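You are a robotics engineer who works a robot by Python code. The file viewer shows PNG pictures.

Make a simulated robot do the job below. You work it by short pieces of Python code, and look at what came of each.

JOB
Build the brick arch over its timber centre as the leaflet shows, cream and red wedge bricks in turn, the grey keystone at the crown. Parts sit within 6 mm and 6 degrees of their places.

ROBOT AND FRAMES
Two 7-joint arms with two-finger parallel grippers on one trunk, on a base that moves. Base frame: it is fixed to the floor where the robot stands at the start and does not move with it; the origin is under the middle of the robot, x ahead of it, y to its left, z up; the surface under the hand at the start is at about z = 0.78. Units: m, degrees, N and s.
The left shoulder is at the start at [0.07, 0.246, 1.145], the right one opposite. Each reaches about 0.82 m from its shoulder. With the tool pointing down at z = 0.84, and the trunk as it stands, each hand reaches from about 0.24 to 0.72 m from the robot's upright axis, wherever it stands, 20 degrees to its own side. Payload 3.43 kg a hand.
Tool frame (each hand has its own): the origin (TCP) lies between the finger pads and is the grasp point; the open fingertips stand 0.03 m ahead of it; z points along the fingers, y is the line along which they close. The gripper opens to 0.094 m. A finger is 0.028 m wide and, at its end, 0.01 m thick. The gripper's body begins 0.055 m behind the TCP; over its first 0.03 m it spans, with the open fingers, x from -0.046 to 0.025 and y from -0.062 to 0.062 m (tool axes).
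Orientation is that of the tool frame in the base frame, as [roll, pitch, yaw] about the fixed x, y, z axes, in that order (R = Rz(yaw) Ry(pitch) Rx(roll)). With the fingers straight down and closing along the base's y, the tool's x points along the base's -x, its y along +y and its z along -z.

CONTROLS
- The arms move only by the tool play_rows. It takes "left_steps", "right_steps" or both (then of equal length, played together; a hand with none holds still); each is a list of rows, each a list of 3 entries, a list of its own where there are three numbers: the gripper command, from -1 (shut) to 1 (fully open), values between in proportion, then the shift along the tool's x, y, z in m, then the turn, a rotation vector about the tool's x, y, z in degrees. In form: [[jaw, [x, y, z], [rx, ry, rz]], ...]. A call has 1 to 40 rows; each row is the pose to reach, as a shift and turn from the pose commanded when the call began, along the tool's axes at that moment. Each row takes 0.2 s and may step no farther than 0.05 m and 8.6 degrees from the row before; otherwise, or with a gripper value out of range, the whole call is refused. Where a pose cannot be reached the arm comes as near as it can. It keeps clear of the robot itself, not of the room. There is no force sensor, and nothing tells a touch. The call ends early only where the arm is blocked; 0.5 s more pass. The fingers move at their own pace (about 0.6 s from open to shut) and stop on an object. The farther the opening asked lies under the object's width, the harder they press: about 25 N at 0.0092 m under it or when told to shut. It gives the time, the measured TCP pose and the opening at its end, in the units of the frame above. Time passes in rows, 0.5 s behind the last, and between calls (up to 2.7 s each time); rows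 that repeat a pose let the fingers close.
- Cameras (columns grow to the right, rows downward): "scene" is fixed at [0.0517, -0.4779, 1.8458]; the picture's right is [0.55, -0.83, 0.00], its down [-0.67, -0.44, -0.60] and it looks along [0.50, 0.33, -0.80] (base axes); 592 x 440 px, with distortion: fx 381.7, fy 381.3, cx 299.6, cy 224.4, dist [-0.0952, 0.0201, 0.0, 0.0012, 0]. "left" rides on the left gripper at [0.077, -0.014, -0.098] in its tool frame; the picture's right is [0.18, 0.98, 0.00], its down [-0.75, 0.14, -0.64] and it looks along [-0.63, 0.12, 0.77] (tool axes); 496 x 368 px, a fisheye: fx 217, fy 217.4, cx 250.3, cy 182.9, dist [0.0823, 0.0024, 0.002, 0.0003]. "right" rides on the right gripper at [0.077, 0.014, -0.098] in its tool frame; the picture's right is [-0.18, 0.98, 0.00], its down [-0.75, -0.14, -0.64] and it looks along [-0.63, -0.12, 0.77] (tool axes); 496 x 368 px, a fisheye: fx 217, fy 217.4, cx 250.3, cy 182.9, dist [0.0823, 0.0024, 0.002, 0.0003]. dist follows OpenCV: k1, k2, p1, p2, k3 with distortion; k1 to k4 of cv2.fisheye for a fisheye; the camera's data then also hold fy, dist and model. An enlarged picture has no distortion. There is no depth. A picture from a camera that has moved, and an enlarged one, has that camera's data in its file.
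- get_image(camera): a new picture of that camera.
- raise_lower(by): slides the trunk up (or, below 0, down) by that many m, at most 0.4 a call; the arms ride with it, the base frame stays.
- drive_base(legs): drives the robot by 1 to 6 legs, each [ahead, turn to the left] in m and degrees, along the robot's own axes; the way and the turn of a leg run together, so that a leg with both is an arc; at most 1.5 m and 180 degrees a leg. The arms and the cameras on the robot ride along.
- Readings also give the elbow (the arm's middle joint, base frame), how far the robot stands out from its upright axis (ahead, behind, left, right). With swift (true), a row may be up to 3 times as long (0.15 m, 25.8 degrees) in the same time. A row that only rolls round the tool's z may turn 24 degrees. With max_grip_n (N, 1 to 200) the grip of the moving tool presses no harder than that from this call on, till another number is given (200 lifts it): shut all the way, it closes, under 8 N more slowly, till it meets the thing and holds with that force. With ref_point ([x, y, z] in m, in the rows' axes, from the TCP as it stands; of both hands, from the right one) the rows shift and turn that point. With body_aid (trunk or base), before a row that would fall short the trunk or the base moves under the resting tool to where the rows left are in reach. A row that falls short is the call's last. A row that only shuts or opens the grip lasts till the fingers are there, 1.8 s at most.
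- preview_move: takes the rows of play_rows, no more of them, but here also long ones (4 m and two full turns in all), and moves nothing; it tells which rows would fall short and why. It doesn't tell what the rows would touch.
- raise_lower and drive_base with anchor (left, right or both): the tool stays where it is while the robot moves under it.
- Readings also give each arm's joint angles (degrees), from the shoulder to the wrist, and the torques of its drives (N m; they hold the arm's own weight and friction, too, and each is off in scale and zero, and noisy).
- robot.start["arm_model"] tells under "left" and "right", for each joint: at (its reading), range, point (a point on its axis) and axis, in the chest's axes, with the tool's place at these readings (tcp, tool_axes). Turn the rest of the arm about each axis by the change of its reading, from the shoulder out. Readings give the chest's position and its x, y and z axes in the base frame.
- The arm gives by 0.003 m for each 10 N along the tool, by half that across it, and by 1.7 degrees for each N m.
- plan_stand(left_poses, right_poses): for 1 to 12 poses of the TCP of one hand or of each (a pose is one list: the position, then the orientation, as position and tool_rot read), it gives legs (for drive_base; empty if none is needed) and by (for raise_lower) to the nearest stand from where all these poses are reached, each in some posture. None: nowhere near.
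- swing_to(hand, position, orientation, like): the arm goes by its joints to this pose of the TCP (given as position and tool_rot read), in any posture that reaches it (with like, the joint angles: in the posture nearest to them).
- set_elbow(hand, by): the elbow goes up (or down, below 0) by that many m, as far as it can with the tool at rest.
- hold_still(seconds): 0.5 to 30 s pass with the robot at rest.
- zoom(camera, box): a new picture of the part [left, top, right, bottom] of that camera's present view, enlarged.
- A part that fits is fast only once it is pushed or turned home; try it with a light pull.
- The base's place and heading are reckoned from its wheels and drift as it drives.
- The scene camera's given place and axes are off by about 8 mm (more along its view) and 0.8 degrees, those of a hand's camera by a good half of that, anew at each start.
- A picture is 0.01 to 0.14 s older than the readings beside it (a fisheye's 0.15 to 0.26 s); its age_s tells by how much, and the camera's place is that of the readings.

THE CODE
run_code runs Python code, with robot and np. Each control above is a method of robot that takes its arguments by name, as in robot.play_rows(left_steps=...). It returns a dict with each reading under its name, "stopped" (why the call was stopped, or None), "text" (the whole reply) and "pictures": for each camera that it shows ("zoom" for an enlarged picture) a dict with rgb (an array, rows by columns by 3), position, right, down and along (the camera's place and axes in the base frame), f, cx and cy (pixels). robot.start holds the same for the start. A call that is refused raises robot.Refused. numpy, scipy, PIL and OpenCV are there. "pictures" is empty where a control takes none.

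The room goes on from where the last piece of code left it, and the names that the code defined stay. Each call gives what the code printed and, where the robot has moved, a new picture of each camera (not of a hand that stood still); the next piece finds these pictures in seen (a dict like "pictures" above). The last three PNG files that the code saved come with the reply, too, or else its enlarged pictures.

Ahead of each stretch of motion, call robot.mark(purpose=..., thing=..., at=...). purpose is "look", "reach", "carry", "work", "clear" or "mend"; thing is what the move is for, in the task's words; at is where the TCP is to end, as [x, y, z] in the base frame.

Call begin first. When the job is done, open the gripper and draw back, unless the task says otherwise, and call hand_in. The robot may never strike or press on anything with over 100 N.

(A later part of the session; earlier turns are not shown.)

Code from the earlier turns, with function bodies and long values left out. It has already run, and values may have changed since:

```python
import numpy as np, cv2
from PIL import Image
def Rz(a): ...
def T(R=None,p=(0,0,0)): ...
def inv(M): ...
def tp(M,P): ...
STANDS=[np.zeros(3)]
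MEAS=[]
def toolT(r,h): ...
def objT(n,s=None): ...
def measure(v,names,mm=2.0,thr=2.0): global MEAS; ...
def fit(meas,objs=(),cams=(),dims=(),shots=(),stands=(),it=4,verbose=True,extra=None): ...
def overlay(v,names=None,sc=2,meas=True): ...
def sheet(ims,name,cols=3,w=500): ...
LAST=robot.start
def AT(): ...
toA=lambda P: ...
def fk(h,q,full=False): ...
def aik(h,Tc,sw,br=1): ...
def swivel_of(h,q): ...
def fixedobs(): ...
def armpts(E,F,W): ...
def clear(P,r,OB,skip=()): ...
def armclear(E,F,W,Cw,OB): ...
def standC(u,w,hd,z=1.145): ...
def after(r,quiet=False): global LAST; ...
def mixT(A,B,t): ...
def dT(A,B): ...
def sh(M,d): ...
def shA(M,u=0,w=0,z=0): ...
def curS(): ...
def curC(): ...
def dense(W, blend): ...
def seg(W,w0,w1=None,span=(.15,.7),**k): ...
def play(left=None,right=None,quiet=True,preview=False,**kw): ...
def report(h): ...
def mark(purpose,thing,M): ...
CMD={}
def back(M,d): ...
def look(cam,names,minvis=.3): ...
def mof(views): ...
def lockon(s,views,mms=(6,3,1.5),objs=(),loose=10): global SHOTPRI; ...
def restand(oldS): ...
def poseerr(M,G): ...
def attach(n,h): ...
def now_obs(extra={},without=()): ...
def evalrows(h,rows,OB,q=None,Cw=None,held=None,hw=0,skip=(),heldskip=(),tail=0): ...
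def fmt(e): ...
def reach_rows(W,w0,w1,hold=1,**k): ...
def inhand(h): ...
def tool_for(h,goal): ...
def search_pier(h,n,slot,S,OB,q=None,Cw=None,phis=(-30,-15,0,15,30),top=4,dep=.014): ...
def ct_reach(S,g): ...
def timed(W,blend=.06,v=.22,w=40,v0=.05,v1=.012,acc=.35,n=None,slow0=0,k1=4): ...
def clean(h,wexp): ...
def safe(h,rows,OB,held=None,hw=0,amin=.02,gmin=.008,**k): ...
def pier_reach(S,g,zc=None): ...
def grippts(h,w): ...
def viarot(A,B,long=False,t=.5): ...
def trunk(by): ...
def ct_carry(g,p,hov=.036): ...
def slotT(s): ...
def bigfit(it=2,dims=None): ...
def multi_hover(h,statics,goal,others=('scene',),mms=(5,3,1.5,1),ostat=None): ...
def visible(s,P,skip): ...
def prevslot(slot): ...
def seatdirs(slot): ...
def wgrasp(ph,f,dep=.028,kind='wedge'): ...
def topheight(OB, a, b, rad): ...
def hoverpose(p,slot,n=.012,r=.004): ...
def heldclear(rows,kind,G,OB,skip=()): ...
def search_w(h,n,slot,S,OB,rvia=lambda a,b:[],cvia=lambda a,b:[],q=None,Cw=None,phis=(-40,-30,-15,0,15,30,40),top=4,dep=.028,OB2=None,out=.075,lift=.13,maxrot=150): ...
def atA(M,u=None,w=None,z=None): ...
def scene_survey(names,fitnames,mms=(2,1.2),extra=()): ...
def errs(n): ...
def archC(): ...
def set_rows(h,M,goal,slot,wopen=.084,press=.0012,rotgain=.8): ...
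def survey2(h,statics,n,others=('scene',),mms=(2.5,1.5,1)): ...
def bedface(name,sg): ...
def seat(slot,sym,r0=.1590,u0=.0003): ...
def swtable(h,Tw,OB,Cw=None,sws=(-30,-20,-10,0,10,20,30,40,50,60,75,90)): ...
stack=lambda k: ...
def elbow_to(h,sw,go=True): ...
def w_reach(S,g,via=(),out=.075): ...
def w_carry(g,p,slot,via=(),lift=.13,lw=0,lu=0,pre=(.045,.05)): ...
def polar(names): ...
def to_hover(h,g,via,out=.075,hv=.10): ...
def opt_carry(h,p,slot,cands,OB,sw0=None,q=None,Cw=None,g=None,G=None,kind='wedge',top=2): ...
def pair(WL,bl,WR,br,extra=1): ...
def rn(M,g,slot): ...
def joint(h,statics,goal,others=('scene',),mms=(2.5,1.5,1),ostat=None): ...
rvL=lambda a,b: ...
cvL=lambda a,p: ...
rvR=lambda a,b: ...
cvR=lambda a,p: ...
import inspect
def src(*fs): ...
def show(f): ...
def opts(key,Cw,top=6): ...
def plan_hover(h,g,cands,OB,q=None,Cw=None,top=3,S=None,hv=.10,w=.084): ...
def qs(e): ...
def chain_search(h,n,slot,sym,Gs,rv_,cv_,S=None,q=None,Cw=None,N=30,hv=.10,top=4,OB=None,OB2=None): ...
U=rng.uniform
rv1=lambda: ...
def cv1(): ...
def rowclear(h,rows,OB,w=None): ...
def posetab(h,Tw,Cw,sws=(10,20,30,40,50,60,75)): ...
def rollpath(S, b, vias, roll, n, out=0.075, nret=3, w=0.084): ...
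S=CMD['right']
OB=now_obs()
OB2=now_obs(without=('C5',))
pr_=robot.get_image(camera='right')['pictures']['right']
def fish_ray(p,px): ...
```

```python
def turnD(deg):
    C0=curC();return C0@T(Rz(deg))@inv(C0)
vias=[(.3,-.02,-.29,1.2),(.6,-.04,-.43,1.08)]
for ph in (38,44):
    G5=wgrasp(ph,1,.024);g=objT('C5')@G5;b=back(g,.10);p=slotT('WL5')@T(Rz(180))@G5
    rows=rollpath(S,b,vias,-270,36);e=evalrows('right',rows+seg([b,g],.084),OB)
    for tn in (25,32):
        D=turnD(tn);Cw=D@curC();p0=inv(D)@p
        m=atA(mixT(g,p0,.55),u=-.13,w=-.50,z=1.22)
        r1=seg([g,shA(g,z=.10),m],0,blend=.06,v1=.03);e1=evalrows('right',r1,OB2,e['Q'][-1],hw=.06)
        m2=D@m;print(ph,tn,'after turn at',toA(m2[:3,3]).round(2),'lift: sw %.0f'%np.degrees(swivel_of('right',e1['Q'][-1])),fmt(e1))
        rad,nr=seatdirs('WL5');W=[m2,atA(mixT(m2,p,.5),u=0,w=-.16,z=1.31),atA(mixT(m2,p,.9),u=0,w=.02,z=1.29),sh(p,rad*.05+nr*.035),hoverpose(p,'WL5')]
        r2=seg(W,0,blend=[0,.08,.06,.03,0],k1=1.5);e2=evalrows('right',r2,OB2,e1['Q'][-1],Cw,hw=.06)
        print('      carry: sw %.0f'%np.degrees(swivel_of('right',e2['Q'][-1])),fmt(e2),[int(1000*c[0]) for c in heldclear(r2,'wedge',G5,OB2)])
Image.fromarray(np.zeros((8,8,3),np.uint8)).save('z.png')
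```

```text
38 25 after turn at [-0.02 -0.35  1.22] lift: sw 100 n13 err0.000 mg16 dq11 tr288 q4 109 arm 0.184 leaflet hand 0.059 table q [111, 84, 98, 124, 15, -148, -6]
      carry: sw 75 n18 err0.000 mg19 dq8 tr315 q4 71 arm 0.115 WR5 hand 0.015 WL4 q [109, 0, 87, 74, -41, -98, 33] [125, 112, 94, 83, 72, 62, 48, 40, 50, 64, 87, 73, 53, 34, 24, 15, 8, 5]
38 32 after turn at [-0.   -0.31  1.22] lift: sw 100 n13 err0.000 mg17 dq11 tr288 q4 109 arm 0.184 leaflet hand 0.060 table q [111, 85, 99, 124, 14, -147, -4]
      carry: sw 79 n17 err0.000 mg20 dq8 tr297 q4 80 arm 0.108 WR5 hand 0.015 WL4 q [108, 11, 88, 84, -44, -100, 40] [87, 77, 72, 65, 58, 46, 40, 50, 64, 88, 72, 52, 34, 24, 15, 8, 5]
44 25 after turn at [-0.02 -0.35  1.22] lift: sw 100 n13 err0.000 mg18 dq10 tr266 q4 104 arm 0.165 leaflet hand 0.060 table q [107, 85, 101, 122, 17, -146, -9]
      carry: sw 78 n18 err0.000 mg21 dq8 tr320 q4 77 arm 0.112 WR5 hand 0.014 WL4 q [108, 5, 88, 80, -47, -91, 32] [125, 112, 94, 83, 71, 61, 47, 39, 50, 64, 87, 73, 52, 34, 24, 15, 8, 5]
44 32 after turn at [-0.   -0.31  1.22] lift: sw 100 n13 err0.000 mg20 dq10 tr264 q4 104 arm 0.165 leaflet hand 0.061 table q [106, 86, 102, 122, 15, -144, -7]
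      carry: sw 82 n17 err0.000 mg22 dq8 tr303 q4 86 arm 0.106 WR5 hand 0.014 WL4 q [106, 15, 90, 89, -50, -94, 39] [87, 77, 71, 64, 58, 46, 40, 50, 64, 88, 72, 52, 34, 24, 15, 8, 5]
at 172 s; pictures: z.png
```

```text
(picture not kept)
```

```python
def c5_search(g,G5,q0,p,tn,N=60,top=3):
    D=turnD(tn);Cw=D@curC();p0=inv(D)@p;rad,nr=seatdirs('WL5');res=[]
    for it in range(N):
        c=(U(.5,.95),U(-.18,-.06),U(-.58,-.48),U(1.0,1.16),U(.35,.6),U(-.02,.04),U(-.28,-.2),U(1.29,1.33))
        m=atA(mixT(g,p0,c[0]),u=c[1],w=c[2],z=c[3]);W1=[g,shA(g,z=.07),m];r1=seg(W1,0,blend=.05,v1=.03);e1=evalrows('right',r1,OB2,q0,hw=.06)
        if e1['err']>.001: continue
        sw_=[(turnD(tn*f)@m,0) for f in np.linspace(0,1,6)];hs=min(x[0] for x in heldclear(sw_,'wedge',G5,OB2));gs=min(rowclear('right',sw_,OB2,.06))/1000
        if min(hs,gs)<.07: continue
        m2=D@m;W=[m2,atA(mixT(m2,p,c[4]),u=c[5],w=c[6],z=c[7]),atA(mixT(m2,p,.9),u=0,w=.02,z=1.29),sh(p,rad*.05+nr*.035),hoverpose(p,'WL5')]
        r2=seg(W,0,blend=[0,.08,.06,.03,0],k1=1.5);e2=evalrows('right',r2,OB2,e1['Q'][-1],Cw,hw=.06);hc=min(x[0] for x in heldclear(r2[:-4],'wedge',G5,OB2))
        if e2['err']>.001: continue
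        Q=np.degrees(np.r_[e1['Q'],e2['Q']]);j6=np.abs(Q[:,5]).max()
        cost=e1['trav']+e2['trav']+15*max(e1['dq'],e2['dq'])+8*(e1['n']+e2['n'])+20000*max(0,.03-hc)+15*max(0,j6-120)+10*max(0,15-min(e1['mg'],e2['mg']))+5000*max(0,.05-min(e1['ca'][0],e1['cg'][0]))
        res.append(dict(cost=cost,c=c,e1=e1,e2=e2,j6=j6,hc=hc,hs=(hs,gs),W1=W1,m=m))
    res.sort(key=lambda x:x['cost'])
    for x in res[:top]: print(tn,'cost %d'%x['cost'],np.round(x['c'],2).tolist(),'j6 %d held %.3f'%(x['j6'],x['hc']),np.round(x['hs'],3),'\n    ',fmt(x['e1']),'\n    ',fmt(x['e2']))
    return res
for ph in (34,40):
    G5=wgrasp(ph,1,.024);g=objT('C5')@G5;b=back(g,.10);p=slotT('WL5')@T(Rz(180))@G5
    rows=rollpath(S,b,vias,-270,36);e=evalrows('right',rows+seg([b,g],.084),OB);print(ph,fmt(e),'max j6',np.degrees(np.abs(e['Q'][:,5]).max()).round())
    res=c5_search(g,G5,e['Q'][-1],p,27,N=40,top=2)
Image.fromarray(np.zeros((8,8,3),np.uint8)).save('z.png')
```

```text
34 n45 err0.000 mg29 dq8 tr576 q4 107 arm 0.119 C5 hand 0.011 WR5 q [65, 68, 81, 110, -53, -109, -106] max j6 125.0
27 cost 1199 [0.65, -0.08, -0.56, 1.08, 0.43, -0.02, -0.21, 1.3] j6 134 held 0.036 [0.089 0.103] 
     n13 err0.000 mg23 dq8 tr171 q4 113 arm 0.198 leaflet hand 0.059 table q [93, 90, 94, 121, -28, -122, -33] 
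     n20 err0.000 mg20 dq11 tr387 q4 69 arm 0.101 WR5 hand 0.015 WL4 q [106, 0, 90, 73, -40, -107, 39]
27 cost 1234 [0.73, -0.08, -0.52, 1.15, 0.51, 0.03, -0.24, 1.31] j6 137 held 0.038 [0.088 0.088] 
     n15 err0.000 mg19 dq9 tr222 q4 112 arm 0.197 leaflet hand 0.058 table q [102, 85, 96, 125, -19, -127, -9] 
     n18 err0.000 mg20 dq10 tr331 q4 69 arm 0.100 WR5 hand 0.015 WL4 q [106, 0, 90, 73, -41, -108, 39]
40 n45 err0.000 mg30 dq8 tr589 q4 100 arm 0.113 C5 hand 0.011 WR5 q [59, 65, 87, 105, -46, -118, -102] max j6 134.0
27 cost 1163 [0.75, -0.1, -0.53, 1.14, 0.5, 0.04, -0.21, 1.3] j6 132 held 0.033 [0.101 0.098] 
     n15 err0.000 mg17 dq8 tr215 q4 108 arm 0.178 leaflet hand 0.059 table q [92, 93, 104, 127, -20, -122, -15] 
     n19 err0.000 mg17 dq10 tr339 q4 75 arm 0.088 WR5 hand 0.014 WL4 q [100, 4, 97, 79, -49, -106, 41]
27 cost 1192 [0.77, -0.12, -0.48, 1.14, 0.45, 0.02, -0.22, 1.29] j6 130 held 0.031 [0.074 0.073] 
     n15 err0.000 mg9 dq9 tr236 q4 108 arm 0.178 leaflet hand 0.060 table q [94, 91, 105, 135, -20, -118, -7] 
     n18 err0.000 mg10 dq10 tr331 q4 75 arm 0.088 WR5 hand 0.014 WL4 q [100, 4, 97, 79, -49, -106, 41]
at 172 s; pictures: z.png
```

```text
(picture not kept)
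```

```python
G5=wgrasp(40,1,.024);g=objT('C5')@G5;b=back(g,.10)
rows=rollpath(S,b,vias,-270,35);rows=rows+rows[-1:]
print(len(rows),np.max([dT(x[0],y[0]) for x,y in zip([(S,0)]+rows,rows)],0).round(3),rowclear('right',rows,OB))
r=play(right=rows,preview=True)
Image.fromarray(np.zeros((8,8,3),np.uint8)).save('z.png')
```

```text
39 [0.034 8.009] [11, 11, 16, 34, 44, 52, 58, 64, 69, 73, 77, 79, 82, 85, 90, 95, 100, 107, 114, 124, 136, 149, 160, 166, 155, 145, 134, 123, 111, 100, 87, 73, 60, 50, 44, 40, 38, 37, 37]
right hand would fall short: row 28, 29, 30, 31, 32, 33, 34, 35, 36, 37, 38, 39 (row 28: the arm would meet the robot's body; short by 0.003 m and 61.0 degrees; another posture of the arm reaches the last pose; with body_aid the robot looks for a place from which the rows are in reach)
at 172 s; pictures: scene, z.png
```

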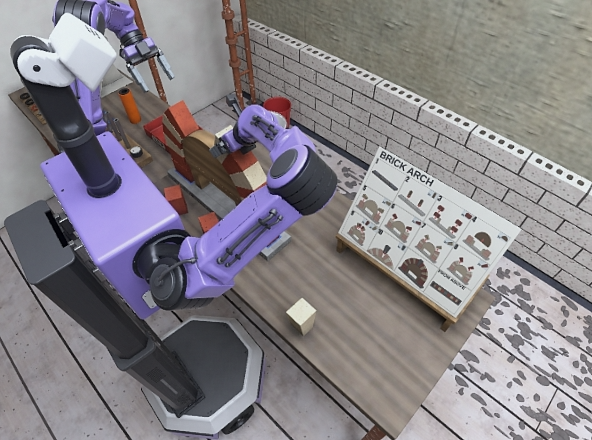

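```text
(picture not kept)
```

```python
e=evalrows('right',rows,OB)
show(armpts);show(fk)
def elbw(h,q):
    M,AX,PT=fk(h,q,True);return M,PT
for i in range(14,39,2):
    M,PT=elbw('right',e['Q'][i]);E_=PT[3];W_=PT[5];cam=tp(M,[.077,.014,-.098]);f=(E_-W_)/np.linalg.norm(E_-W_);dd=cam-W_
    print(i+1,np.degrees(e['Q'][i]).round().astype(int).tolist(),'forearm in tool',(M[:3,:3].T@f).round(2),'cam-forearm dist %.3f'%np.linalg.norm(dd-f*max(0,dd@f)),'elbow',E_.round(2))
print(np.round(elbw('right',e['Q'][0])[1],3), tp(inv(elbw('right',e['Q'][0])[0]),elbw('right',e['Q'][0])[1]).round(3))
Image.fromarray(np.zeros((8,8,3),np.uint8)).save('z.png')
```

```text
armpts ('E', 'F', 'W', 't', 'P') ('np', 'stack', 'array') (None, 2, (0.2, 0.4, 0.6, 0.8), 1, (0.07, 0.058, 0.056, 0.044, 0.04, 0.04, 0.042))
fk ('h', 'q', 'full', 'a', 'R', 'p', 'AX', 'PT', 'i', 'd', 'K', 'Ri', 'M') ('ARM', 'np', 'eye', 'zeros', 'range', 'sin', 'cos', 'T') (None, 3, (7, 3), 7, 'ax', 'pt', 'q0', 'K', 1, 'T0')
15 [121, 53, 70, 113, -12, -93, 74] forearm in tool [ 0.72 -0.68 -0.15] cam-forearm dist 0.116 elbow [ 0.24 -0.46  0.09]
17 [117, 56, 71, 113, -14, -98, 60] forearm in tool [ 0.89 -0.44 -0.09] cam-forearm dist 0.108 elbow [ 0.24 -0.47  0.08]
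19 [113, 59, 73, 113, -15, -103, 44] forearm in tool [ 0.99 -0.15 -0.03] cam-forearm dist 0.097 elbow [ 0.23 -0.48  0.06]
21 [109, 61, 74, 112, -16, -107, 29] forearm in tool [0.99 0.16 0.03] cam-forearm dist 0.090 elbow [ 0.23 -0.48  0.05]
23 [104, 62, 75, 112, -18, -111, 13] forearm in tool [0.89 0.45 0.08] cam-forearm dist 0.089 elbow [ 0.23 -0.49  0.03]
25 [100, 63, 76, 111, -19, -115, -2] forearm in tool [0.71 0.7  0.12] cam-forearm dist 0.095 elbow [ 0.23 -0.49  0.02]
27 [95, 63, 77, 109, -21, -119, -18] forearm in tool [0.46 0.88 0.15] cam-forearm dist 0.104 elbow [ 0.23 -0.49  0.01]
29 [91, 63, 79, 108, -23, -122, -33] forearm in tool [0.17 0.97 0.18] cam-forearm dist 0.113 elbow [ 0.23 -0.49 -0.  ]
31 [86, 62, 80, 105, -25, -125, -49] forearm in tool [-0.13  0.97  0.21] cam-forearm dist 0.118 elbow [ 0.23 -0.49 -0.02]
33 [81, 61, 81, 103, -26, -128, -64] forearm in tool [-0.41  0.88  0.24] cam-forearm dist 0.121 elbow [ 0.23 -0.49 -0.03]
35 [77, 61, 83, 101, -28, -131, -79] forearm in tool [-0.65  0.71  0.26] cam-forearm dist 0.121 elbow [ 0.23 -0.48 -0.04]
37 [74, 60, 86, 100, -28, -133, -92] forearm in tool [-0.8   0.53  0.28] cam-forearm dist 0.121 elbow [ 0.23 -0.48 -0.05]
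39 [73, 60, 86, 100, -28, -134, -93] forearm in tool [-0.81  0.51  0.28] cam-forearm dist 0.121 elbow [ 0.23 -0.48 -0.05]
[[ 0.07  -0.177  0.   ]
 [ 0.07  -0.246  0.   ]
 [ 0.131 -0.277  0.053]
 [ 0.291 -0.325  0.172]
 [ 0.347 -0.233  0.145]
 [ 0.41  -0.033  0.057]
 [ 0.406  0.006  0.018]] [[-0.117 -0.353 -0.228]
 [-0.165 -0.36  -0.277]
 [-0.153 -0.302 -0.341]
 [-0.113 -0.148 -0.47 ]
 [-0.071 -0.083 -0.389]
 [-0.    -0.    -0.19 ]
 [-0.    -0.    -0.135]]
at 172 s; pictures: z.png
```

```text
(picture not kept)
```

```python
def postures(h,Tw,Cw,sw):
    Q,mg,E,F,W,d=aik(h,inv(Cw)@Tw,np.radians([sw]));q=Q[0];return q if np.abs(q).max()<7 else np.radians(q)
def jointpath(h,q0,q1,Cw=None,n=20,w=.084):
    Cw=curC() if Cw is None else Cw;rows=[];ca=[]
    for f in np.linspace(0,1,n):
        q=q0+(q1-q0)*f;M,AX,PT=fk(h,q,True);rows.append((Cw@M,w));Pa,ra_=armpts(PT[3][None],PT[4][None],PT[5][None]);ca.append(int(1000*clear(tp(Cw,Pa.reshape(-1,3)),ra_,OB)[0]))
    return rows,ca
for sw in (15,25,35):
    q1=postures('right',b,curC(),sw);e=evalrows('right',seg([b,g],.084),OB,q1);print(sw,np.degrees(q1).round(),fmt(e))
    res=c5_search(g,G5,e['Q'][-1],slotT('WL5')@T(Rz(180))@G5,27,N=14,top=1)
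q1=postures('right',b,curC(),25)
for P1 in ((0,-.19,1.235),(-.01,-.30,1.21)):
    a=sh(back(S,.075),[0,0,.015]);m=atA(S@T(Rz(-15 if P1[1]>-.2 else -35)),u=P1[0],w=P1[1],z=P1[2]);r0=seg([S,a,m],.084,blend=.03,v1=.05);e0=evalrows('right',r0,OB)
    jr,ca=jointpath('right',e0['Q'][-1],q1);print(P1,fmt(e0),rowclear('right',r0,OB));print('   ',rowclear('right',jr,OB),ca);print('   ',[toA(x[0][:3,3]).round(2).tolist() for x in jr[::3]])
Image.fromarray(np.zeros((8,8,3),np.uint8)).save('z.png')
```

```text
15 [ 124.   18.    5.  100.   -0.  -79. -151.] n6 err0.000 mg18 dq5 tr41 q4 101 arm 0.145 C5 hand 0.012 C5 q [115, 19, 3, 106, -10, -61, -154]
25 [ 123.   26.   11.  100.   -8.  -84. -143.] n6 err0.000 mg27 dq5 tr42 q4 101 arm 0.143 C5 hand 0.012 C5 q [114, 27, 9, 106, -20, -66, -145]
35 [ 121.   33.   18.  100.  -15.  -89. -135.] n6 err0.000 mg36 dq5 tr42 q4 101 arm 0.139 C5 hand 0.012 C5 q [112, 36, 16, 105, -28, -73, -136]
(0, -0.19, 1.235) n6 err0.000 mg31 dq6 tr58 q4 111 arm 0.314 leaflet hand 0.011 WR5 q [136, 36, 64, 112, -9, -52, 132] [11, 11, 24, 44, 53, 58]
    [58, 49, 41, 29, 20, 12, 8, 10, 15, 30, 48, 73, 100, 107, 98, 76, 63, 52, 43, 37] [340, 323, 306, 290, 275, 261, 248, 236, 225, 214, 205, 196, 188, 181, 174, 169, 164, 161, 158, 155]
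    [[0.0, -0.19, 1.23], [0.02, -0.23, 1.17], [0.02, -0.27, 1.1], [0.01, -0.32, 1.05], [-0.0, -0.38, 1.0], [-0.03, -0.44, 0.96], [-0.06, -0.5, 0.94]]
(-0.01, -0.3, 1.21) n9 err0.000 mg25 dq7 tr126 q4 111 arm 0.314 leaflet hand 0.011 WR5 q [134, 57, 62, 119, -14, -65, 111] [11, 11, 23, 46, 63, 79, 97, 108, 114]
    [114, 100, 86, 75, 67, 60, 56, 58, 67, 81, 98, 115, 119, 102, 80, 64, 53, 45, 39, 37] [332, 317, 303, 289, 276, 263, 251, 240, 229, 219, 210, 201, 193, 186, 179, 173, 168, 163, 159, 155]
    [[-0.01, -0.3, 1.21], [-0.0, -0.31, 1.15], [-0.01, -0.34, 1.09], [-0.02, -0.37, 1.04], [-0.03, -0.41, 0.99], [-0.05, -0.45, 0.96], [-0.06, -0.5, 0.94]]
at 172 s; pictures: z.png
```

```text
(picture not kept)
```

```python
p5=slotT('WL5')@T(Rz(180))@G5
for sw in (35,45,55,65):
    q1=postures('right',b,curC(),sw);e=evalrows('right',seg([b,g],.084),OB,q1);print('SW',sw,np.degrees(q1).round(),fmt(e))
    res=c5_search(g,G5,e['Q'][-1],p5,27,N=40,top=1)
Image.fromarray(np.zeros((8,8,3),np.uint8)).save('z.png')
```

```text
SW 35 [ 121.   33.   18.  100.  -15.  -89. -135.] n6 err0.000 mg36 dq5 tr42 q4 101 arm 0.139 C5 hand 0.012 C5 q [112, 36, 16, 105, -28, -73, -136]
SW 45 [ 117.   41.   27.  100.  -20.  -95. -127.] n6 err0.000 mg39 dq4 tr43 q4 101 arm 0.135 C5 hand 0.012 C5 q [108, 44, 24, 105, -35, -81, -128]
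SW 55 [ 111.   48.   37.  100.  -25. -103. -119.] n6 err0.000 mg39 dq5 tr44 q4 101 arm 0.130 C5 hand 0.012 C5 q [101, 52, 35, 105, -40, -89, -121]
27 cost 1070 [0.57, -0.07, -0.57, 1.12, 0.56, 0.01, -0.21, 1.33] j6 119 held 0.036 [0.101 0.101] 
     n12 err0.000 mg4 dq9 tr245 q4 108 arm 0.177 leaflet hand 0.060 table q [166, 77, 18, 112, -13, -119, -49] 
     n20 err0.000 mg4 dq8 tr323 q4 75 arm 0.165 WR5 hand 0.014 WL4 q [141, -9, 49, 79, -3, -68, 2]
SW 65 [ 102.   54.   49.  100.  -27. -112. -111.] n6 err0.000 mg39 dq5 tr46 q4 101 arm 0.125 C5 hand 0.012 C5 q [92, 58, 48, 105, -43, -98, -115]
27 cost 904 [0.61, -0.07, -0.52, 1.13, 0.37, -0.01, -0.21, 1.33] j6 118 held 0.036 [0.075 0.073] 
     n13 err0.000 mg25 dq8 tr210 q4 108 arm 0.177 leaflet hand 0.059 table q [142, 80, 48, 119, -15, -119, -34] 
     n19 err0.000 mg15 dq8 tr308 q4 75 arm 0.160 WR5 hand 0.014 WL4 q [136, -5, 55, 79, -13, -71, 9]
at 172 s; pictures: z.png
```

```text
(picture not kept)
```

```python
from scipy.spatial.transform import Rotation as Rot
def rpy(M): return Rot.from_matrix(M[:3,:3]).as_euler('xyz',degrees=True)
print([k for k in LAST if k.startswith('right')]);print(rpy(toolT(LAST,'right')),LAST['right_tool_rot'],toolT(LAST,'right')[:3,3],LAST['right_position'])
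q1=postures('right',b,curC(),61)
a=sh(back(S,.075),[0,0,.015]);m=atA(mixT(S,b@T(Rz(270)),.3)@T(Rz(-35)),u=-.03,w=-.345,z=1.17)
r0=seg([S,a,atA(S,u=0,w=-.24,z=1.22)@T(Rz(-12)),m],.084,blend=[0,.02,.06,0],v1=.07);e0=evalrows('right',r0,OB)
jr,ca=jointpath('right',e0['Q'][-1],q1);print(fmt(e0),rowclear('right',r0,OB));print('   ',rowclear('right',jr,OB),ca);print('   ',[toA(x[0][:3,3]).round(2).tolist() for x in jr[::3]],np.degrees(q1).round())
r=play(right=r0,preview=True)
Image.fromarray(np.zeros((8,8,3),np.uint8)).save('z.png')
```

```text
['right_position', 'right_tool_rot', 'right_width', 'right_joint angles', 'right_joint torques', 'right_elbow', "right joints allow a turn about the tool's z of"]
[-180.   -45.4   79.8] [-180.0, -45.4, 79.8] [0.6455 0.1401 1.1475] [0.6455, 0.1401, 1.1475]
n9 err0.000 mg28 dq9 tr133 q4 111 arm 0.312 leaflet hand 0.011 WR5 q [135, 55, 56, 116, -9, -84, 119] [11, 11, 25, 52, 76, 88, 94, 101, 107]
    [107, 104, 103, 101, 99, 100, 105, 112, 122, 135, 146, 142, 129, 112, 97, 83, 69, 57, 45, 37] [311, 300, 290, 280, 270, 260, 250, 241, 232, 223, 215, 207, 199, 192, 185, 178, 172, 166, 160, 155]
    [[-0.03, -0.35, 1.17], [-0.02, -0.37, 1.13], [-0.02, -0.39, 1.09], [-0.02, -0.42, 1.05], [-0.03, -0.45, 1.01], [-0.05, -0.48, 0.97], [-0.06, -0.51, 0.94]] [ 106.   52.   44.  100.  -26. -108. -114.]
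every row is in reach
at 172 s; pictures: scene, z.png
```

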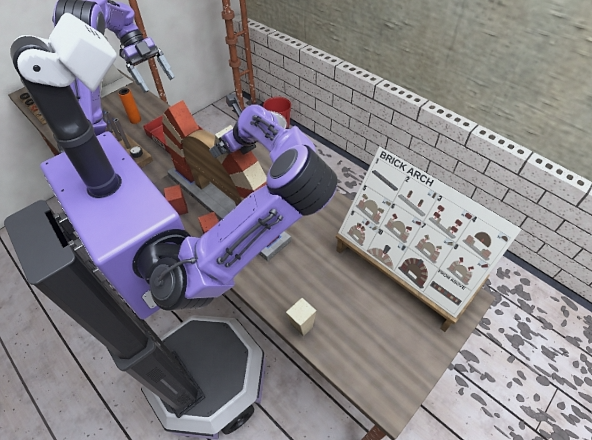

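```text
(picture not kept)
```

```python
b=back(g,.115);q1=postures('right',b,curC(),61)
def swing(h,M,q):
    B=inv(curS())@M
    r=after(robot.swing_to(hand=h,position=B[:3,3].round(4).tolist(),orientation=rpy(B).round(2).tolist(),like=np.degrees(q).round(1).tolist()),True)
    CMD[h]=M.copy();print(r['stopped'],r['text'][:100]);report(h);return r
mark('reach','cream wedge brick',g)
r=play(right=r0)
jr,ca=jointpath('right',np.radians(LAST['right_joint angles']),q1);cl_=rowclear('right',jr,OB);print(cl_)
if r['stopped'] is None and min(cl_)>=35:
    swing('right',b,q1)
    s,vs=look('right',['C5'],.2);old=objT('C5').copy()
    for mm in (5,2.5,1.5):
        for v in vs: measure(v,[v['for']],mm)
        fit([m for m in MEAS if m['o']=='C5'],objs=['C5'],shots=[s['id']],verbose=mm==1.5)
    print(poseerr(objT('C5'),old),s['e']*[1000,1000,1000,57.3,57.3,57.3])
    sheet([overlay(v) for v in vs],'z.png',2,420)
```

```text
right t 173.9 at [-0.0311 -0.3452  1.1708] off mm [-1.1 -0.2  0.8] deg [-0.   -0.05 -0.33] w 0.0845 q [136.  55.  55. 117.  -9. -84. 119.] sw 70 chest z 1.2292
[108, 105, 104, 102, 101, 102, 106, 113, 124, 137, 147, 143, 138, 121, 107, 94, 82, 70, 60, 51]
None clock: 178.4
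left_position: [0.7055, 0.4847, 1.2144]
left_tool_rot: [-180.0, 38.2, 79.9]
left_width:
right t 178.4 at [-0.06   -0.5188  0.9423] off mm [0.4 0.5 0.1] deg [-0.08  0.   -0.03] w 0.0845 q [ 109.   50.   41.   98.  -23. -108. -116.] sw 59 chest z 1.228
n 508 median mm 0.152 inl 0.93
(array([-0.  , -0.01,  0.  ]), array([0.  , 0.  , 0.13])) [ 0.6966 -0.1746 -0.1796 -0.0231  0.1053  0.0739]
at 178 s; pictures: scene, right, z.png
```

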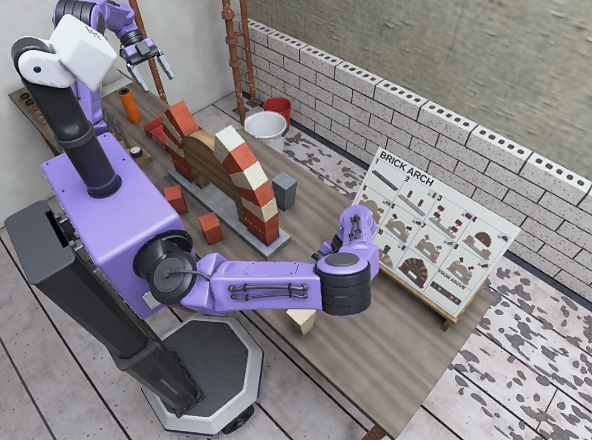

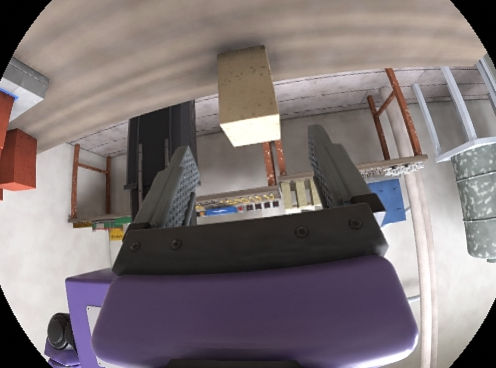

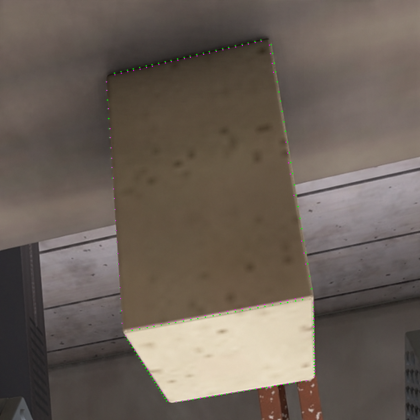

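```python
s2,v2=look('left',['WL4','WL3','WL2','WL1','WR5','R1','R2','K','CTp'],.15);lockon(s2,v2,mms=(4,2,1.5),loose=2)
ss,vs=look('scene',['WR5','WR4'],.12)
for mm in (2,1.2):
    for v in vs+v2: measure(v,[v['for']],mm)
    fit([m for m in MEAS if m['o'] in ('WR5',)]+mof([v for v in v2 if v['for'] not in('WR5',)]),objs=['WR5'],shots=[s2['id']],verbose=mm==1.2)
polar(['WR3','WR4','WR5'])
g=objT('C5')@G5
a2=reach_rows([CMD['right'],g],.084,.084,v1=.008,k1=1.)
OB=now_obs();e=evalrows('right',a2[:-1],OB);print(fmt(e),rowclear('right',a2[:-1],OB))
r=play(right=a2,preview=True)
z1=robot.zoom(camera='scene',box=[200,115,285,179])['pictures']['zoom']['rgb']
im=Image.fromarray(z1).resize((1184,880),Image.BICUBIC);a=np.asarray(im).astype(float)/255;Image.fromarray((255*a**.8).astype(np.uint8)).save('z.png')
```

```text
n 598 median mm 0.101 inl 0.93
left e [ 1.0486 -0.9778  0.8309  0.012  -0.0976 -0.0446]
n 871 median mm 0.116 inl 0.95
WR3: radial +0.35 toward-crown +0.19 u +0.15 mm | angle [-0.22 -0.42 -0.  ] | gap to centre 0.42
WR4: radial +0.53 toward-crown -0.13 u -0.32 mm | angle [-0.09 -0.18  0.04] | gap to centre 0.59
WR5: radial +0.45 toward-crown +0.17 u -0.01 mm | angle [ 0.43 -0.15 -0.04] | gap to centre 0.52
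n10 err0.000 mg38 dq4 tr53 q4 100 arm 0.128 C5 hand 0.012 C5 q [98, 54, 39, 106, -41, -93, -119] [37, 17, 14, 11, 11, 11, 11, 11, 11, 11]
every row is in reach
at 178 s; pictures: scene, z.png
```

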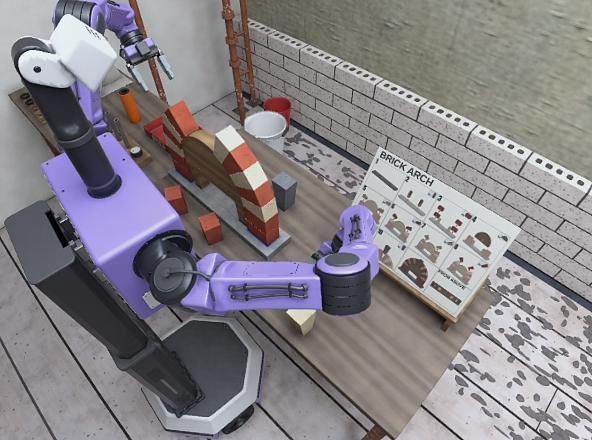

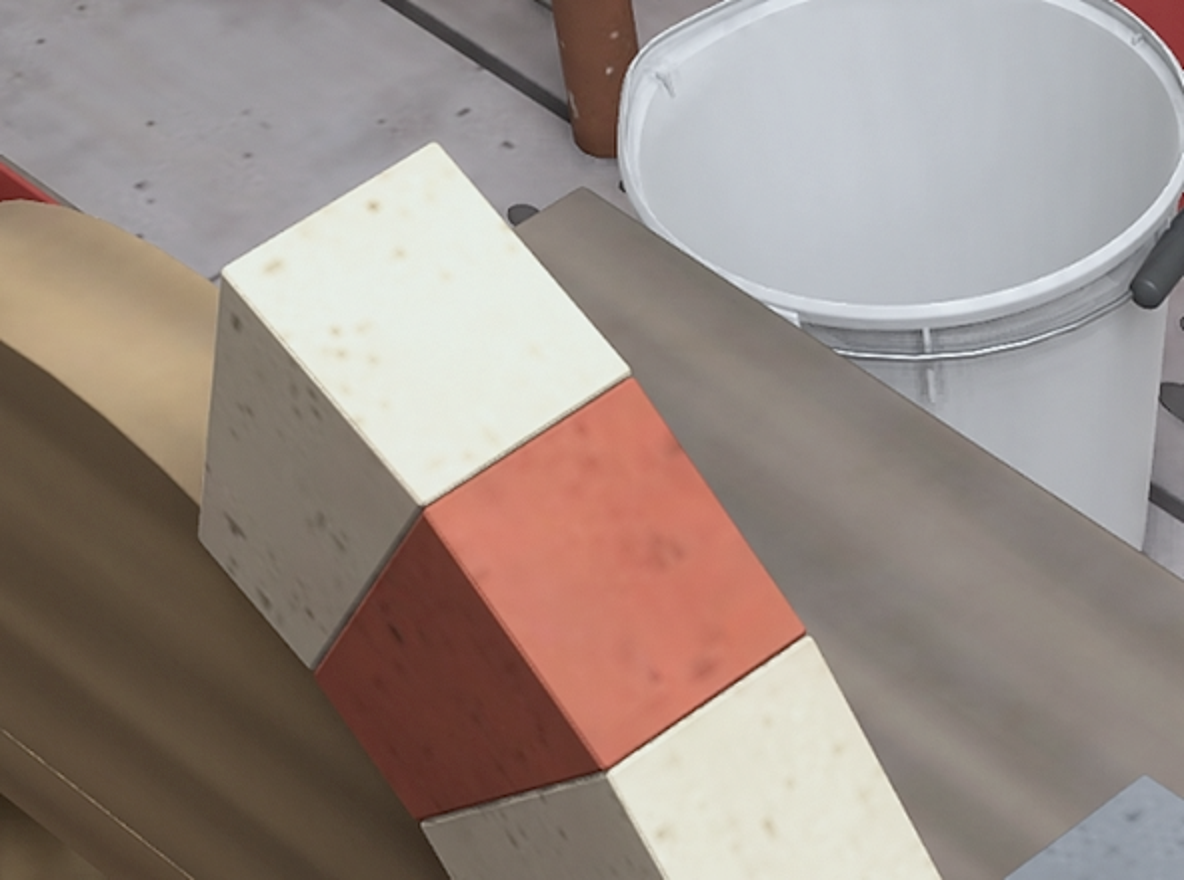

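```python
r=play(right=a2)
print(clean('right',.0604))
if clean('right',.0604):
    attach('C5','right')
    OB2=now_obs();gL=seat('WL5',2);p5=tool_for('right',gL);G5h=inv(inhand('right'))
    RES={tn:c5_search(CMD['right'],G5h,None,p5,tn,N=60,top=2) for tn in (27,)}
Image.fromarray(np.zeros((8,8,3),np.uint8)).save('z.png')
```

```text
right t 181.6 at [-0.1354 -0.5166  0.8541] off mm [-1.1  0.3 -0. ] deg [-0.15  0.   -0.19] w 0.0604 q [  97.   55.   40.  105.  -42.  -93. -118.] sw 59 chest z 1.2309
True
WL5 seat vs nominal (array([ 0.3 , -0.95,  0.97]), array([-1.11,  0.  , -0.  ]))
27 cost 1058 [0.79, -0.06, -0.54, 1.06, 0.57, 0.0, -0.2, 1.33] j6 106 held 0.039 [0.074 0.085] 
     n15 err0.000 mg21 dq9 tr232 q4 107 arm 0.177 leaflet hand 0.060 table q [149, 90, 34, 123, -39, -106, -25] 
     n20 err0.000 mg7 dq8 tr338 q4 74 arm 0.162 WR5 hand 0.014 WL4 q [135, -5, 55, 78, -12, -72, 10]
27 cost 1079 [0.71, -0.07, -0.53, 1.13, 0.45, 0.01, -0.27, 1.31] j6 118 held 0.039 [0.093 0.091] 
     n14 err0.000 mg10 dq9 tr247 q4 107 arm 0.177 leaflet hand 0.060 table q [160, 85, 32, 121, -21, -117, -25] 
     n19 err0.000 mg4 dq8 tr319 q4 74 arm 0.163 WR5 hand 0.014 WL4 q [136, -6, 54, 78, -11, -72, 8]
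at 182 s; pictures: scene, right, z.png
```

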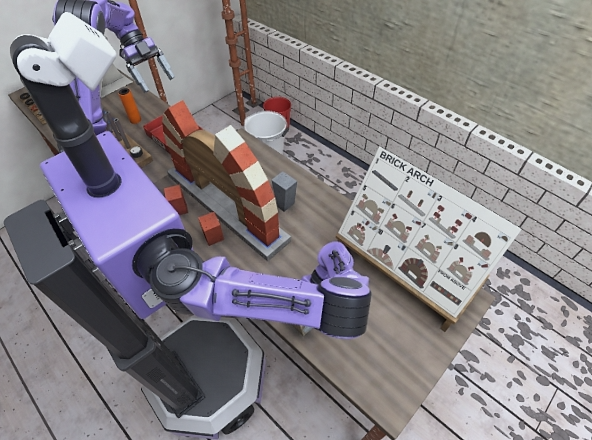

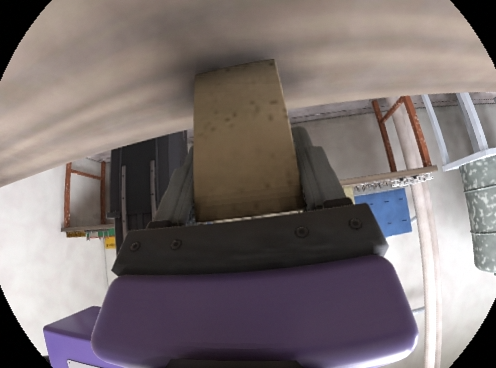

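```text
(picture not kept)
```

```python
for tn in (27,):
    Cw=turnD(tn)@curC()
    for k in ('R1>WL6 l','R2>WR6 l','R2>WL6 l','R1>WR6 l','K r'):
        print(k);opts(k,Cw,4)
print(LAST['left_joint angles'])
Image.fromarray(np.zeros((8,8,3),np.uint8)).save('z.png')
```

```text
R1>WL6 l
 0.80 (0.0, 0.0, 0.025, 0.0, 0.0, 0.0) rot 32 cl 0.007 R1 0.014 C5
      x [-0.48 -0.88 -0.  ] z [ 0.  0. -1.] q [122.   5.  17. 122. -78. -20. 133.] sw 20.0 mg 22.0 ac 0.063 d 0.357
      x [-0.   -0.97  0.24] z [-0.   -0.24 -0.97] q [145.  22.  43. 100.  -6. -76. 132.] sw 40.0 mg 25.0 ac 0.144 d 0.447
 0.80 (0.0, 1.0, 0.025, 0.0, 0.0, 0.0) rot 32 cl 0.007 R1 0.014 C5
      x [ 0.48  0.88 -0.  ] z [-0. -0. -1.] q [122.   5.  17. 122. -78. -20. -47.] sw 20.0 mg 22.0 ac 0.063 d 0.357
      x [ 0.    0.97 -0.24] z [-0.   -0.24 -0.97] q [145.  22.  43. 100.  -6. -76. -48.] sw 40.0 mg 25.0 ac 0.144 d 0.447
 0.77 (15.0, 0.0, 0.025, 0.004, 0.0, 0.0) rot 32 cl 0.007 R1 0.008 C5
      x [-0.46 -0.85  0.26] z [-0.12 -0.23 -0.97] q [122.   2.   9. 115.  11. -22.  44.] sw 10.0 mg 25.0 ac 0.04 d 0.389
      x [-0.   -0.88  0.48] z [-0.   -0.48 -0.88] q [145.  25.  37. 100.   9. -72. 116.] sw 40.0 mg 25.0 ac 0.14 d 0.449
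 0.77 (15.0, 1.0, 0.025, 0.004, 0.0, 0.0) rot 32 cl 0.007 R1 0.008 C5
      x [ 0.46  0.85 -0.26] z [-0.12 -0.23 -0.97] q [ 122.    2.    9.  115.   11.  -22. -136.] sw 10.0 mg 25.0 ac 0.04 d 0.389
      x [ 0.    0.88 -0.48] z [-0.   -0.48 -0.88] q [145.  25.  37. 100.   9. -72. -64.] sw 40.0 mg 25.0 ac 0.14 d 0.449
R2>WR6 l
 0.85 (0.0, 1.0, 0.025, 0.0, 0.0, 0.0) rot 24 cl 0.007 R2 0.014 C6
      x [ 0.33  0.94 -0.  ] z [-0. -0. -1.] q [ 99.   2.  50. 112. -81. -59.  -6.] sw 60.0 mg 25.0 ac 0.04 d 0.399
      x [0.   0.97 0.24] z [ 0.    0.24 -0.97] q [ 129.    4.   70.   91.  -24. -107.   -1.] sw 50.0 mg 27.0 ac 0.138 d 0.48
 0.85 (15.0, 1.0, 0.025, 0.004, 0.0, 0.0) rot 24 cl 0.007 R2 0.012 C6
      x [ 0.32  0.91 -0.26] z [-0.09 -0.24 -0.97] q [105.   4.  43. 112. -69. -34. -31.] sw 50.0 mg 27.0 ac 0.042 d 0.399
      x [ 0.    1.   -0.02] z [ 0.   -0.02 -1.  ] q [145.   4.  52.  95.  -8. -79. -30.] sw 30.0 mg 25.0 ac 0.143 d 0.465
 0.77 (15.0, 0.0, 0.025, 0.004, 0.0, 0.0) rot 24 cl 0.007 R2 0.012 C6
      x [-0.32 -0.91  0.26] z [-0.09 -0.24 -0.97] q [105.   4.  43. 112. -69. -34. 149.] sw 50.0 mg 23.0 ac 0.042 d 0.399
      x [-0.   -1.    0.02] z [ 0.   -0.02 -1.  ] q [145.   4.  52.  95.  -8. -79. 150.] sw 30.0 mg 22.0 ac 0.143 d 0.465
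 0.59 (30.0, 0.0, 0.025, 0.008, 0.0, 0.0) rot 24 cl 0.007 R2 0.011 C6
      x [-0.29 -0.82  0.5 ] z [-0.17 -0.47 -0.87] q [ 96.  17.  46. 109. -52. -34. 121.] sw 60.0 mg 35.0 ac 0.031 d 0.412
      x [-0.   -0.96  0.28] z [-0.   -0.28 -0.96] q [141.  14.  54.  99.  -7. -72. 142.] sw 40.0 mg 29.0 ac 0.126 d 0.452
R2>WL6 l
 0.83 (15.0, 1.0, 0.025, 0.004, 0.0, 0.0) rot 24 cl 0.007 R2 0.008 C5
      x [ 0.32  0.91 -0.26] z [-0.09 -0.24 -0.97] q [105.   4.  43. 112. -69. -34. -31.] sw 50.0 mg 27.0 ac 0.042 d 0.399
      x [ 0.    0.88 -0.48] z [-0.   -0.48 -0.88] q [145.  25.  37. 100.   9. -72. -64.] sw 40.0 mg 25.0 ac 0.14 d 0.449
 0.81 (0.0, 1.0, 0.025, 0.0, 0.0, 0.0) rot 24 cl 0.007 R2 0.014 C5
      x [ 0.33  0.94 -0.  ] z [-0. -0. -1.] q [ 99.   2.  50. 112. -81. -59.  -6.] sw 60.0 mg 25.0 ac 0.04 d 0.399
      x [ 0.    0.97 -0.24] z [-0.   -0.24 -0.97] q [145.  22.  43. 100.  -6. -76. -48.] sw 40.0 mg 25.0 ac 0.144 d 0.447
 0.77 (15.0, 0.0, 0.025, 0.004, 0.0, 0.0) rot 24 cl 0.007 R2 0.008 C5
      x [-0.32 -0.91  0.26] z [-0.09 -0.24 -0.97] q [105.   4.  43. 112. -69. -34. 149.] sw 50.0 mg 23.0 ac 0.042 d 0.399
      x [-0.   -0.88  0.48] z [-0.   -0.48 -0.88] q [145.  25.  37. 100.   9. -72. 116.] sw 40.0 mg 25.0 ac 0.14 d 0.449
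 0.59 (30.0, 0.0, 0.025, 0.008, 0.0, 0.0) rot 24 cl 0.007 R2 0.007 C5
      x [-0.29 -0.82  0.5 ] z [-0.17 -0.47 -0.87] q [ 96.  17.  46. 109. -52. -34. 121.] sw 60.0 mg 35.0 ac 0.031 d 0.412
      x [-0.   -0.72  0.69] z [-0.   -0.69 -0.72] q [142.  28.  32.  99.  25. -73. 102.] sw 40.0 mg 28.0 ac 0.133 d 0.452
R1>WR6 l
 0.78 (0.0, 1.0, 0.025, 0.0, 0.0, 0.0) rot 32 cl 0.007 R1 0.014 C6
      x [ 0.48  0.88 -0.  ] z [-0. -0. -1.] q [122.   5.  17. 122. -78. -20. -47.] sw 20.0 mg 22.0 ac 0.063 d 0.357
      x [0.   0.97 0.24] z [ 0.    0.24 -0.97] q [ 129.    4.   70.   91.  -24. -107.   -1.] sw 50.0 mg 27.0 ac 0.138 d 0.48
 0.70 (15.0, 1.0, 0.025, 0.004, 0.0, 0.0) rot 32 cl 0.007 R1 0.012 C6
      x [ 0.46  0.85 -0.26] z [-0.12 -0.23 -0.97] q [ 122.    2.    9.  115.   11.  -22. -136.] sw 10.0 mg 25.0 ac 0.04 d 0.389
      x [ 0.    1.   -0.02] z [ 0.   -0.02 -1.  ] q [145.   4.  52.  95.  -8. -79. -30.] sw 30.0 mg 25.0 ac 0.143 d 0.465
 0.63 (30.0, 0.0, 0.025, 0.008, 0.0, 0.0) rot 32 cl 0.004 WL2 0.011 C6
      x [-0.41 -0.76  0.5 ] z [-0.24 -0.44 -0.87] q [ 98.  44.  44. 105. -40. -59.  90.] sw 60.0 mg 39.0 ac 0.035 d 0.428
      x [-0.   -0.96  0.28] z [-0.   -0.28 -0.96] q [141.  14.  54.  99.  -7. -72. 142.] sw 40.0 mg 29.0 ac 0.126 d 0.452
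 0.63 (30.0, 1.0, 0.025, 0.008, 0.0, 0.0) rot 32 cl 0.004 WL2 0.011 C6
      x [ 0.41  0.76 -0.5 ] z [-0.24 -0.44 -0.87] q [ 98.  44.  44. 105. -40. -59. -90.] sw 60.0 mg 39.0 ac 0.035 d 0.428
      x [ 0.    0.96 -0.28] z [-0.   -0.28 -0.96] q [141.  14.  54.  99.  -7. -72. -38.] sw 40.0 mg 29.0 ac 0.126 d 0.452
K r
 0.85 (0.0, 0.0, 0.025, 0.0, 0.0, 0.0) rot 1 cl 0.007 K 0.017 R2
      x [ 0.01 -1.   -0.  ] z [-0.  0. -1.] q [116.   8.  17.  87. -24. -41. -28.] sw 20.0 mg 31.0 ac 0.061 d 0.493
      x [-0. -1. -0.] z [ 0.  0. -1.] q [140.   8.  60.  89. -11. -92.  20.] sw 40.0 mg 30.0 ac 0.164 d 0.486
 0.78 (15.0, 0.0, 0.025, 0.004, 0.0, 0.0) rot 1 cl 0.007 K 0.015 R2
      x [ 0.01 -0.97  0.26] z [ 0.   -0.26 -0.97] q [109.   7.  28.  79. -36. -65.  -6.] sw 30.0 mg 30.0 ac 0.05 d 0.521
      x [-0.   -0.97  0.26] z [-0.   -0.26 -0.97] q [ 122.    3.   77.   76.  -10. -129.   46.] sw 60.0 mg 26.0 ac 0.15 d 0.528
 0.73 (-15.0, 0.0, 0.025, -0.004, 0.0, 0.0) rot 1 cl 0.007 K 0.015 R1
      x [ 0.01 -0.97 -0.26] z [-0.    0.26 -0.97] q [120.   6.   7.  93.  19. -26. -77.] sw 10.0 mg 29.0 ac 0.07 d 0.474
      x [-0.   -0.97 -0.26] z [ 0.    0.26 -0.97] q [145.  17.  56. 101. -17. -69.  10.] sw 40.0 mg 25.0 ac 0.169 d 0.443
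 0.61 (-30.0, 0.0, 0.025, -0.008, 0.0, 0.0) rot 1 cl 0.007 K 0.011 R2
      x [ 0.01 -0.87 -0.5 ] z [-0.    0.5  -0.87] q [ 118.   12.    4.   95.   60.  -30. -119.] sw 10.0 mg 35.0 ac 0.082 d 0.465
      x [-0.   -0.87 -0.5 ] z [ 0.    0.5  -0.87] q [142.  29.  59. 112. -31. -53.   8.] sw 50.0 mg 28.0 ac 0.161 d 0.401
[158.6, 7.0, -54.4, 99.4, 75.5, -117.5, -109.4]
at 182 s; pictures: z.png
```

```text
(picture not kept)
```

```python
s_=inspect.getsource(c5_search).replace("c=(U(.5,.95),U(-.18,-.06),U(-.58,-.48),U(1.0,1.16),U(.35,.6),U(-.02,.04),U(-.28,-.2),U(1.29,1.33))","c=(U(.55,.8),U(-.10,-.04),U(-.57,-.5),U(1.03,1.12),U(.25,.6),U(.02,.10),U(-.28,-.2),U(1.29,1.32))").replace("max(0,j6-120)","max(0,j6-112)").replace("<.07: continue","<.065: continue")
exec(s_)
res=c5_search(CMD['right'],G5h,None,p5,27,N=90,top=3)
X5=res[0];r1=seg(X5['W1'],0,blend=.05,v1=.04)
r=play(right=r1,preview=True)
D=turnD(27);Cw=D@curC()
for h,q,M in(('left',np.radians(LAST['left_joint angles']),CMD['left']),('right',X5['e1']['Q'][-1],X5['m'])):
    print(h,[ (fmt(evalrows(h,[(turnD(t)@M,.084)]*2,OB2,q,turnD(t)@curC())).split('arm')[1][:42]) for t in (0,9,18,27,31)])
Image.fromarray(np.zeros((8,8,3),np.uint8)).save('z.png')
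```

```text
27 cost 883 [0.71, -0.04, -0.54, 1.07, 0.51, 0.08, -0.2, 1.29] j6 103 held 0.036 [0.079 0.089] 
     n14 err0.000 mg22 dq8 tr193 q4 107 arm 0.177 leaflet hand 0.060 table q [148, 78, 31, 116, -30, -102, -39] 
     n19 err0.000 mg14 dq7 tr298 q4 74 arm 0.165 WR5 hand 0.014 WL4 q [139, -8, 51, 78, -6, -70, 5]
27 cost 912 [0.56, -0.07, -0.55, 1.06, 0.44, 0.08, -0.23, 1.3] j6 112 held 0.036 [0.083 0.075] 
     n12 err0.000 mg23 dq8 tr187 q4 107 arm 0.177 leaflet hand 0.060 table q [147, 81, 30, 115, -24, -113, -53] 
     n20 err0.000 mg13 dq8 tr319 q4 74 arm 0.162 leaflet hand 0.014 WL4 q [141, -10, 48, 78, -1, -69, 2]
27 cost 922 [0.67, -0.07, -0.54, 1.04, 0.34, 0.09, -0.22, 1.3] j6 109 held 0.035 [0.066 0.072] 
     n14 err0.000 mg24 dq8 tr198 q4 107 arm 0.177 leaflet hand 0.059 table q [145, 86, 32, 120, -35, -105, -42] 
     n21 err0.000 mg15 dq7 tr326 q4 74 arm 0.166 WR5 hand 0.014 WL4 q [139, -8, 50, 78, -5, -70, 4]
every row is in reach
left [' 0.247 WL4 hand 0.075 WL4 q [158, 7, -54, ', ' 0.390 CTp hand 0.118 WL3 q [158, 7, -54, ', ' 0.563 table2 hand 0.173 WL3 q [158, 7, -5', ' 0.563 table2 hand 0.250 rods q [158, 7, -', ' 0.563 table2 hand 0.258 rods q [158, 7, -']
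right [' 0.303 leaflet hand 0.177 leaflet q [148, ', ' 0.248 leaflet hand 0.133 leaflet q [148, ', ' 0.202 leaflet hand 0.100 leaflet q [148, ', ' 0.166 leaflet hand 0.093 WR2 q [148, 78, ', ' 0.156 leaflet hand 0.073 WR2 q [148, 78, ']
at 182 s; pictures: scene, z.png
```

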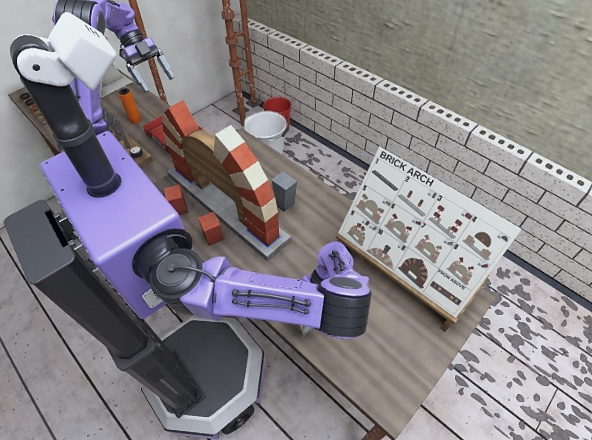

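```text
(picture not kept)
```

```python
mark('carry','cream wedge brick',p5)
r=play(right=r1)
if r['stopped'] is None:
    C0=curC()
    r=after(robot.drive_base(legs=[[0,27]]),True);print(r['stopped'],r['text'][:200])
    STANDS.append(STANDS[-1].copy());D=curC()@inv(C0)
    for h in CMD: CMD[h]=D@CMD[h];report(h)
    print(STANDS[-1],len(STANDS))
```

```text
right t 184.9 at [-0.0413 -0.5404  1.0738] off mm [ 0.6  0.1 -0.7] deg [-0.03  0.17  0.34] w 0.0604 q [ 148.   78.   31.  116.  -30. -102.  -39.] sw 81 chest z 1.2304
None clock: 187.1
left_position: [0.5007, 0.6624, 1.2135]
left_tool_rot: [-179.8, 38.3, 107.0]
left_width: 0.0845
left_joint angles: [158.6, 7.2, -54.3, 99.4, 75.3, -117.5, -109.3]
left_joint torques: [9.2
left t 187.1 at [-0.2329  0.3767  1.2135] off mm [ 0.5 -0.  -0.3] deg [ 0.06  0.13 -0.14] w 0.0845 q [ 159.    7.  -54.   99.   75. -118. -109.] sw -14 chest z 1.2308
right t 187.1 at [ 0.0833 -0.3356  1.0729] off mm [ 0.3  0.1 -2.2] deg [-0.08  0.15  0.03] w 0.0604 q [ 148.   78.   31.  116.  -30. -102.  -39.] sw 81 chest z 1.2308
[-0.0071  0.004  -0.0113] 3
at 187 s; pictures: scene, right, left
```

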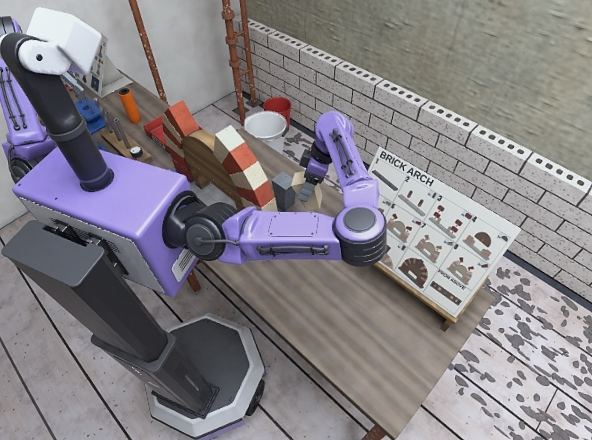

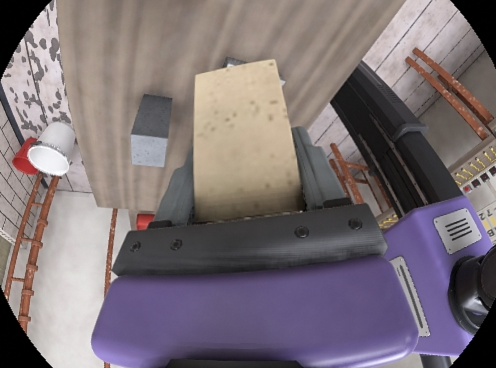

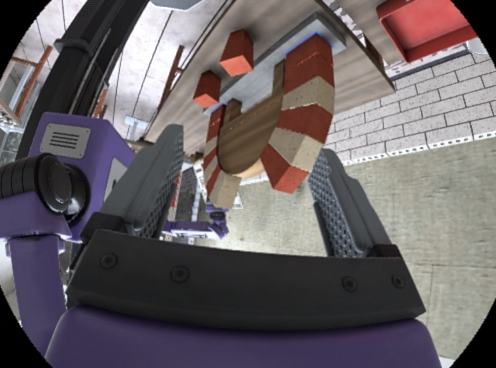

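```python
oldS=curS().copy();k=len(STANDS)-1
s1,v1=look('left',['WL4','WL3','WL2','WL1','PL2','PL1','R1','R2','CTp','WR5','WR4','PL'],.15)
s2,v2=look('right',['K'],.15)
for mm in (10,6,3,1.5):
    for v in v1+v2: measure(v,[v['for']],mm)
    fit(mof(v1+v2),stands=[k],shots=[s1['id'],s2['id']] if mm<6 else [],verbose=True)
    print(mm,STANDS[k]-STANDS[k-1])
print(s1['e']*[1000,1000,1000,57.3,57.3,57.3],s2['e']*[1000,1000,1000,57.3,57.3,57.3])
restand(oldS)
for h in CMD: report(h)
sheet([overlay(v) for v in v1[:5]+v2],'z.png',3,380)
```

```text
n 1722 median mm 0.283 inl 0.73
10 [-0.0002 -0.0021  0.0089]
n 1780 median mm 0.284 inl 0.72
6 [-0.0002 -0.0021  0.0089]
n 1807 median mm 0.223 inl 0.80
3 [ 0.0014 -0.003   0.0097]
n 1815 median mm 0.219 inl 0.81
1.5 [ 0.0014 -0.003   0.0097]
[ 0.4142 -0.4877 -0.0976  0.067   0.0174  0.0433] [ 0.4764 -0.4746  0.0609  0.0036  0.017   0.0313]
left t 187.1 at [-0.2382  0.3776  1.2135] off mm [ 0.5 -0.  -0.3] deg [ 0.05  0.13 -0.14] w 0.0845 q [ 159.    7.  -54.   99.   75. -118. -109.] sw -14 chest z 1.2308
right t 187.1 at [ 0.085  -0.3315  1.0729] off mm [ 0.3  0.1 -2.2] deg [-0.08  0.15  0.03] w 0.0604 q [ 148.   78.   31.  116.  -30. -102.  -39.] sw 81 chest z 1.2308
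at 187 s; pictures: z.png
```

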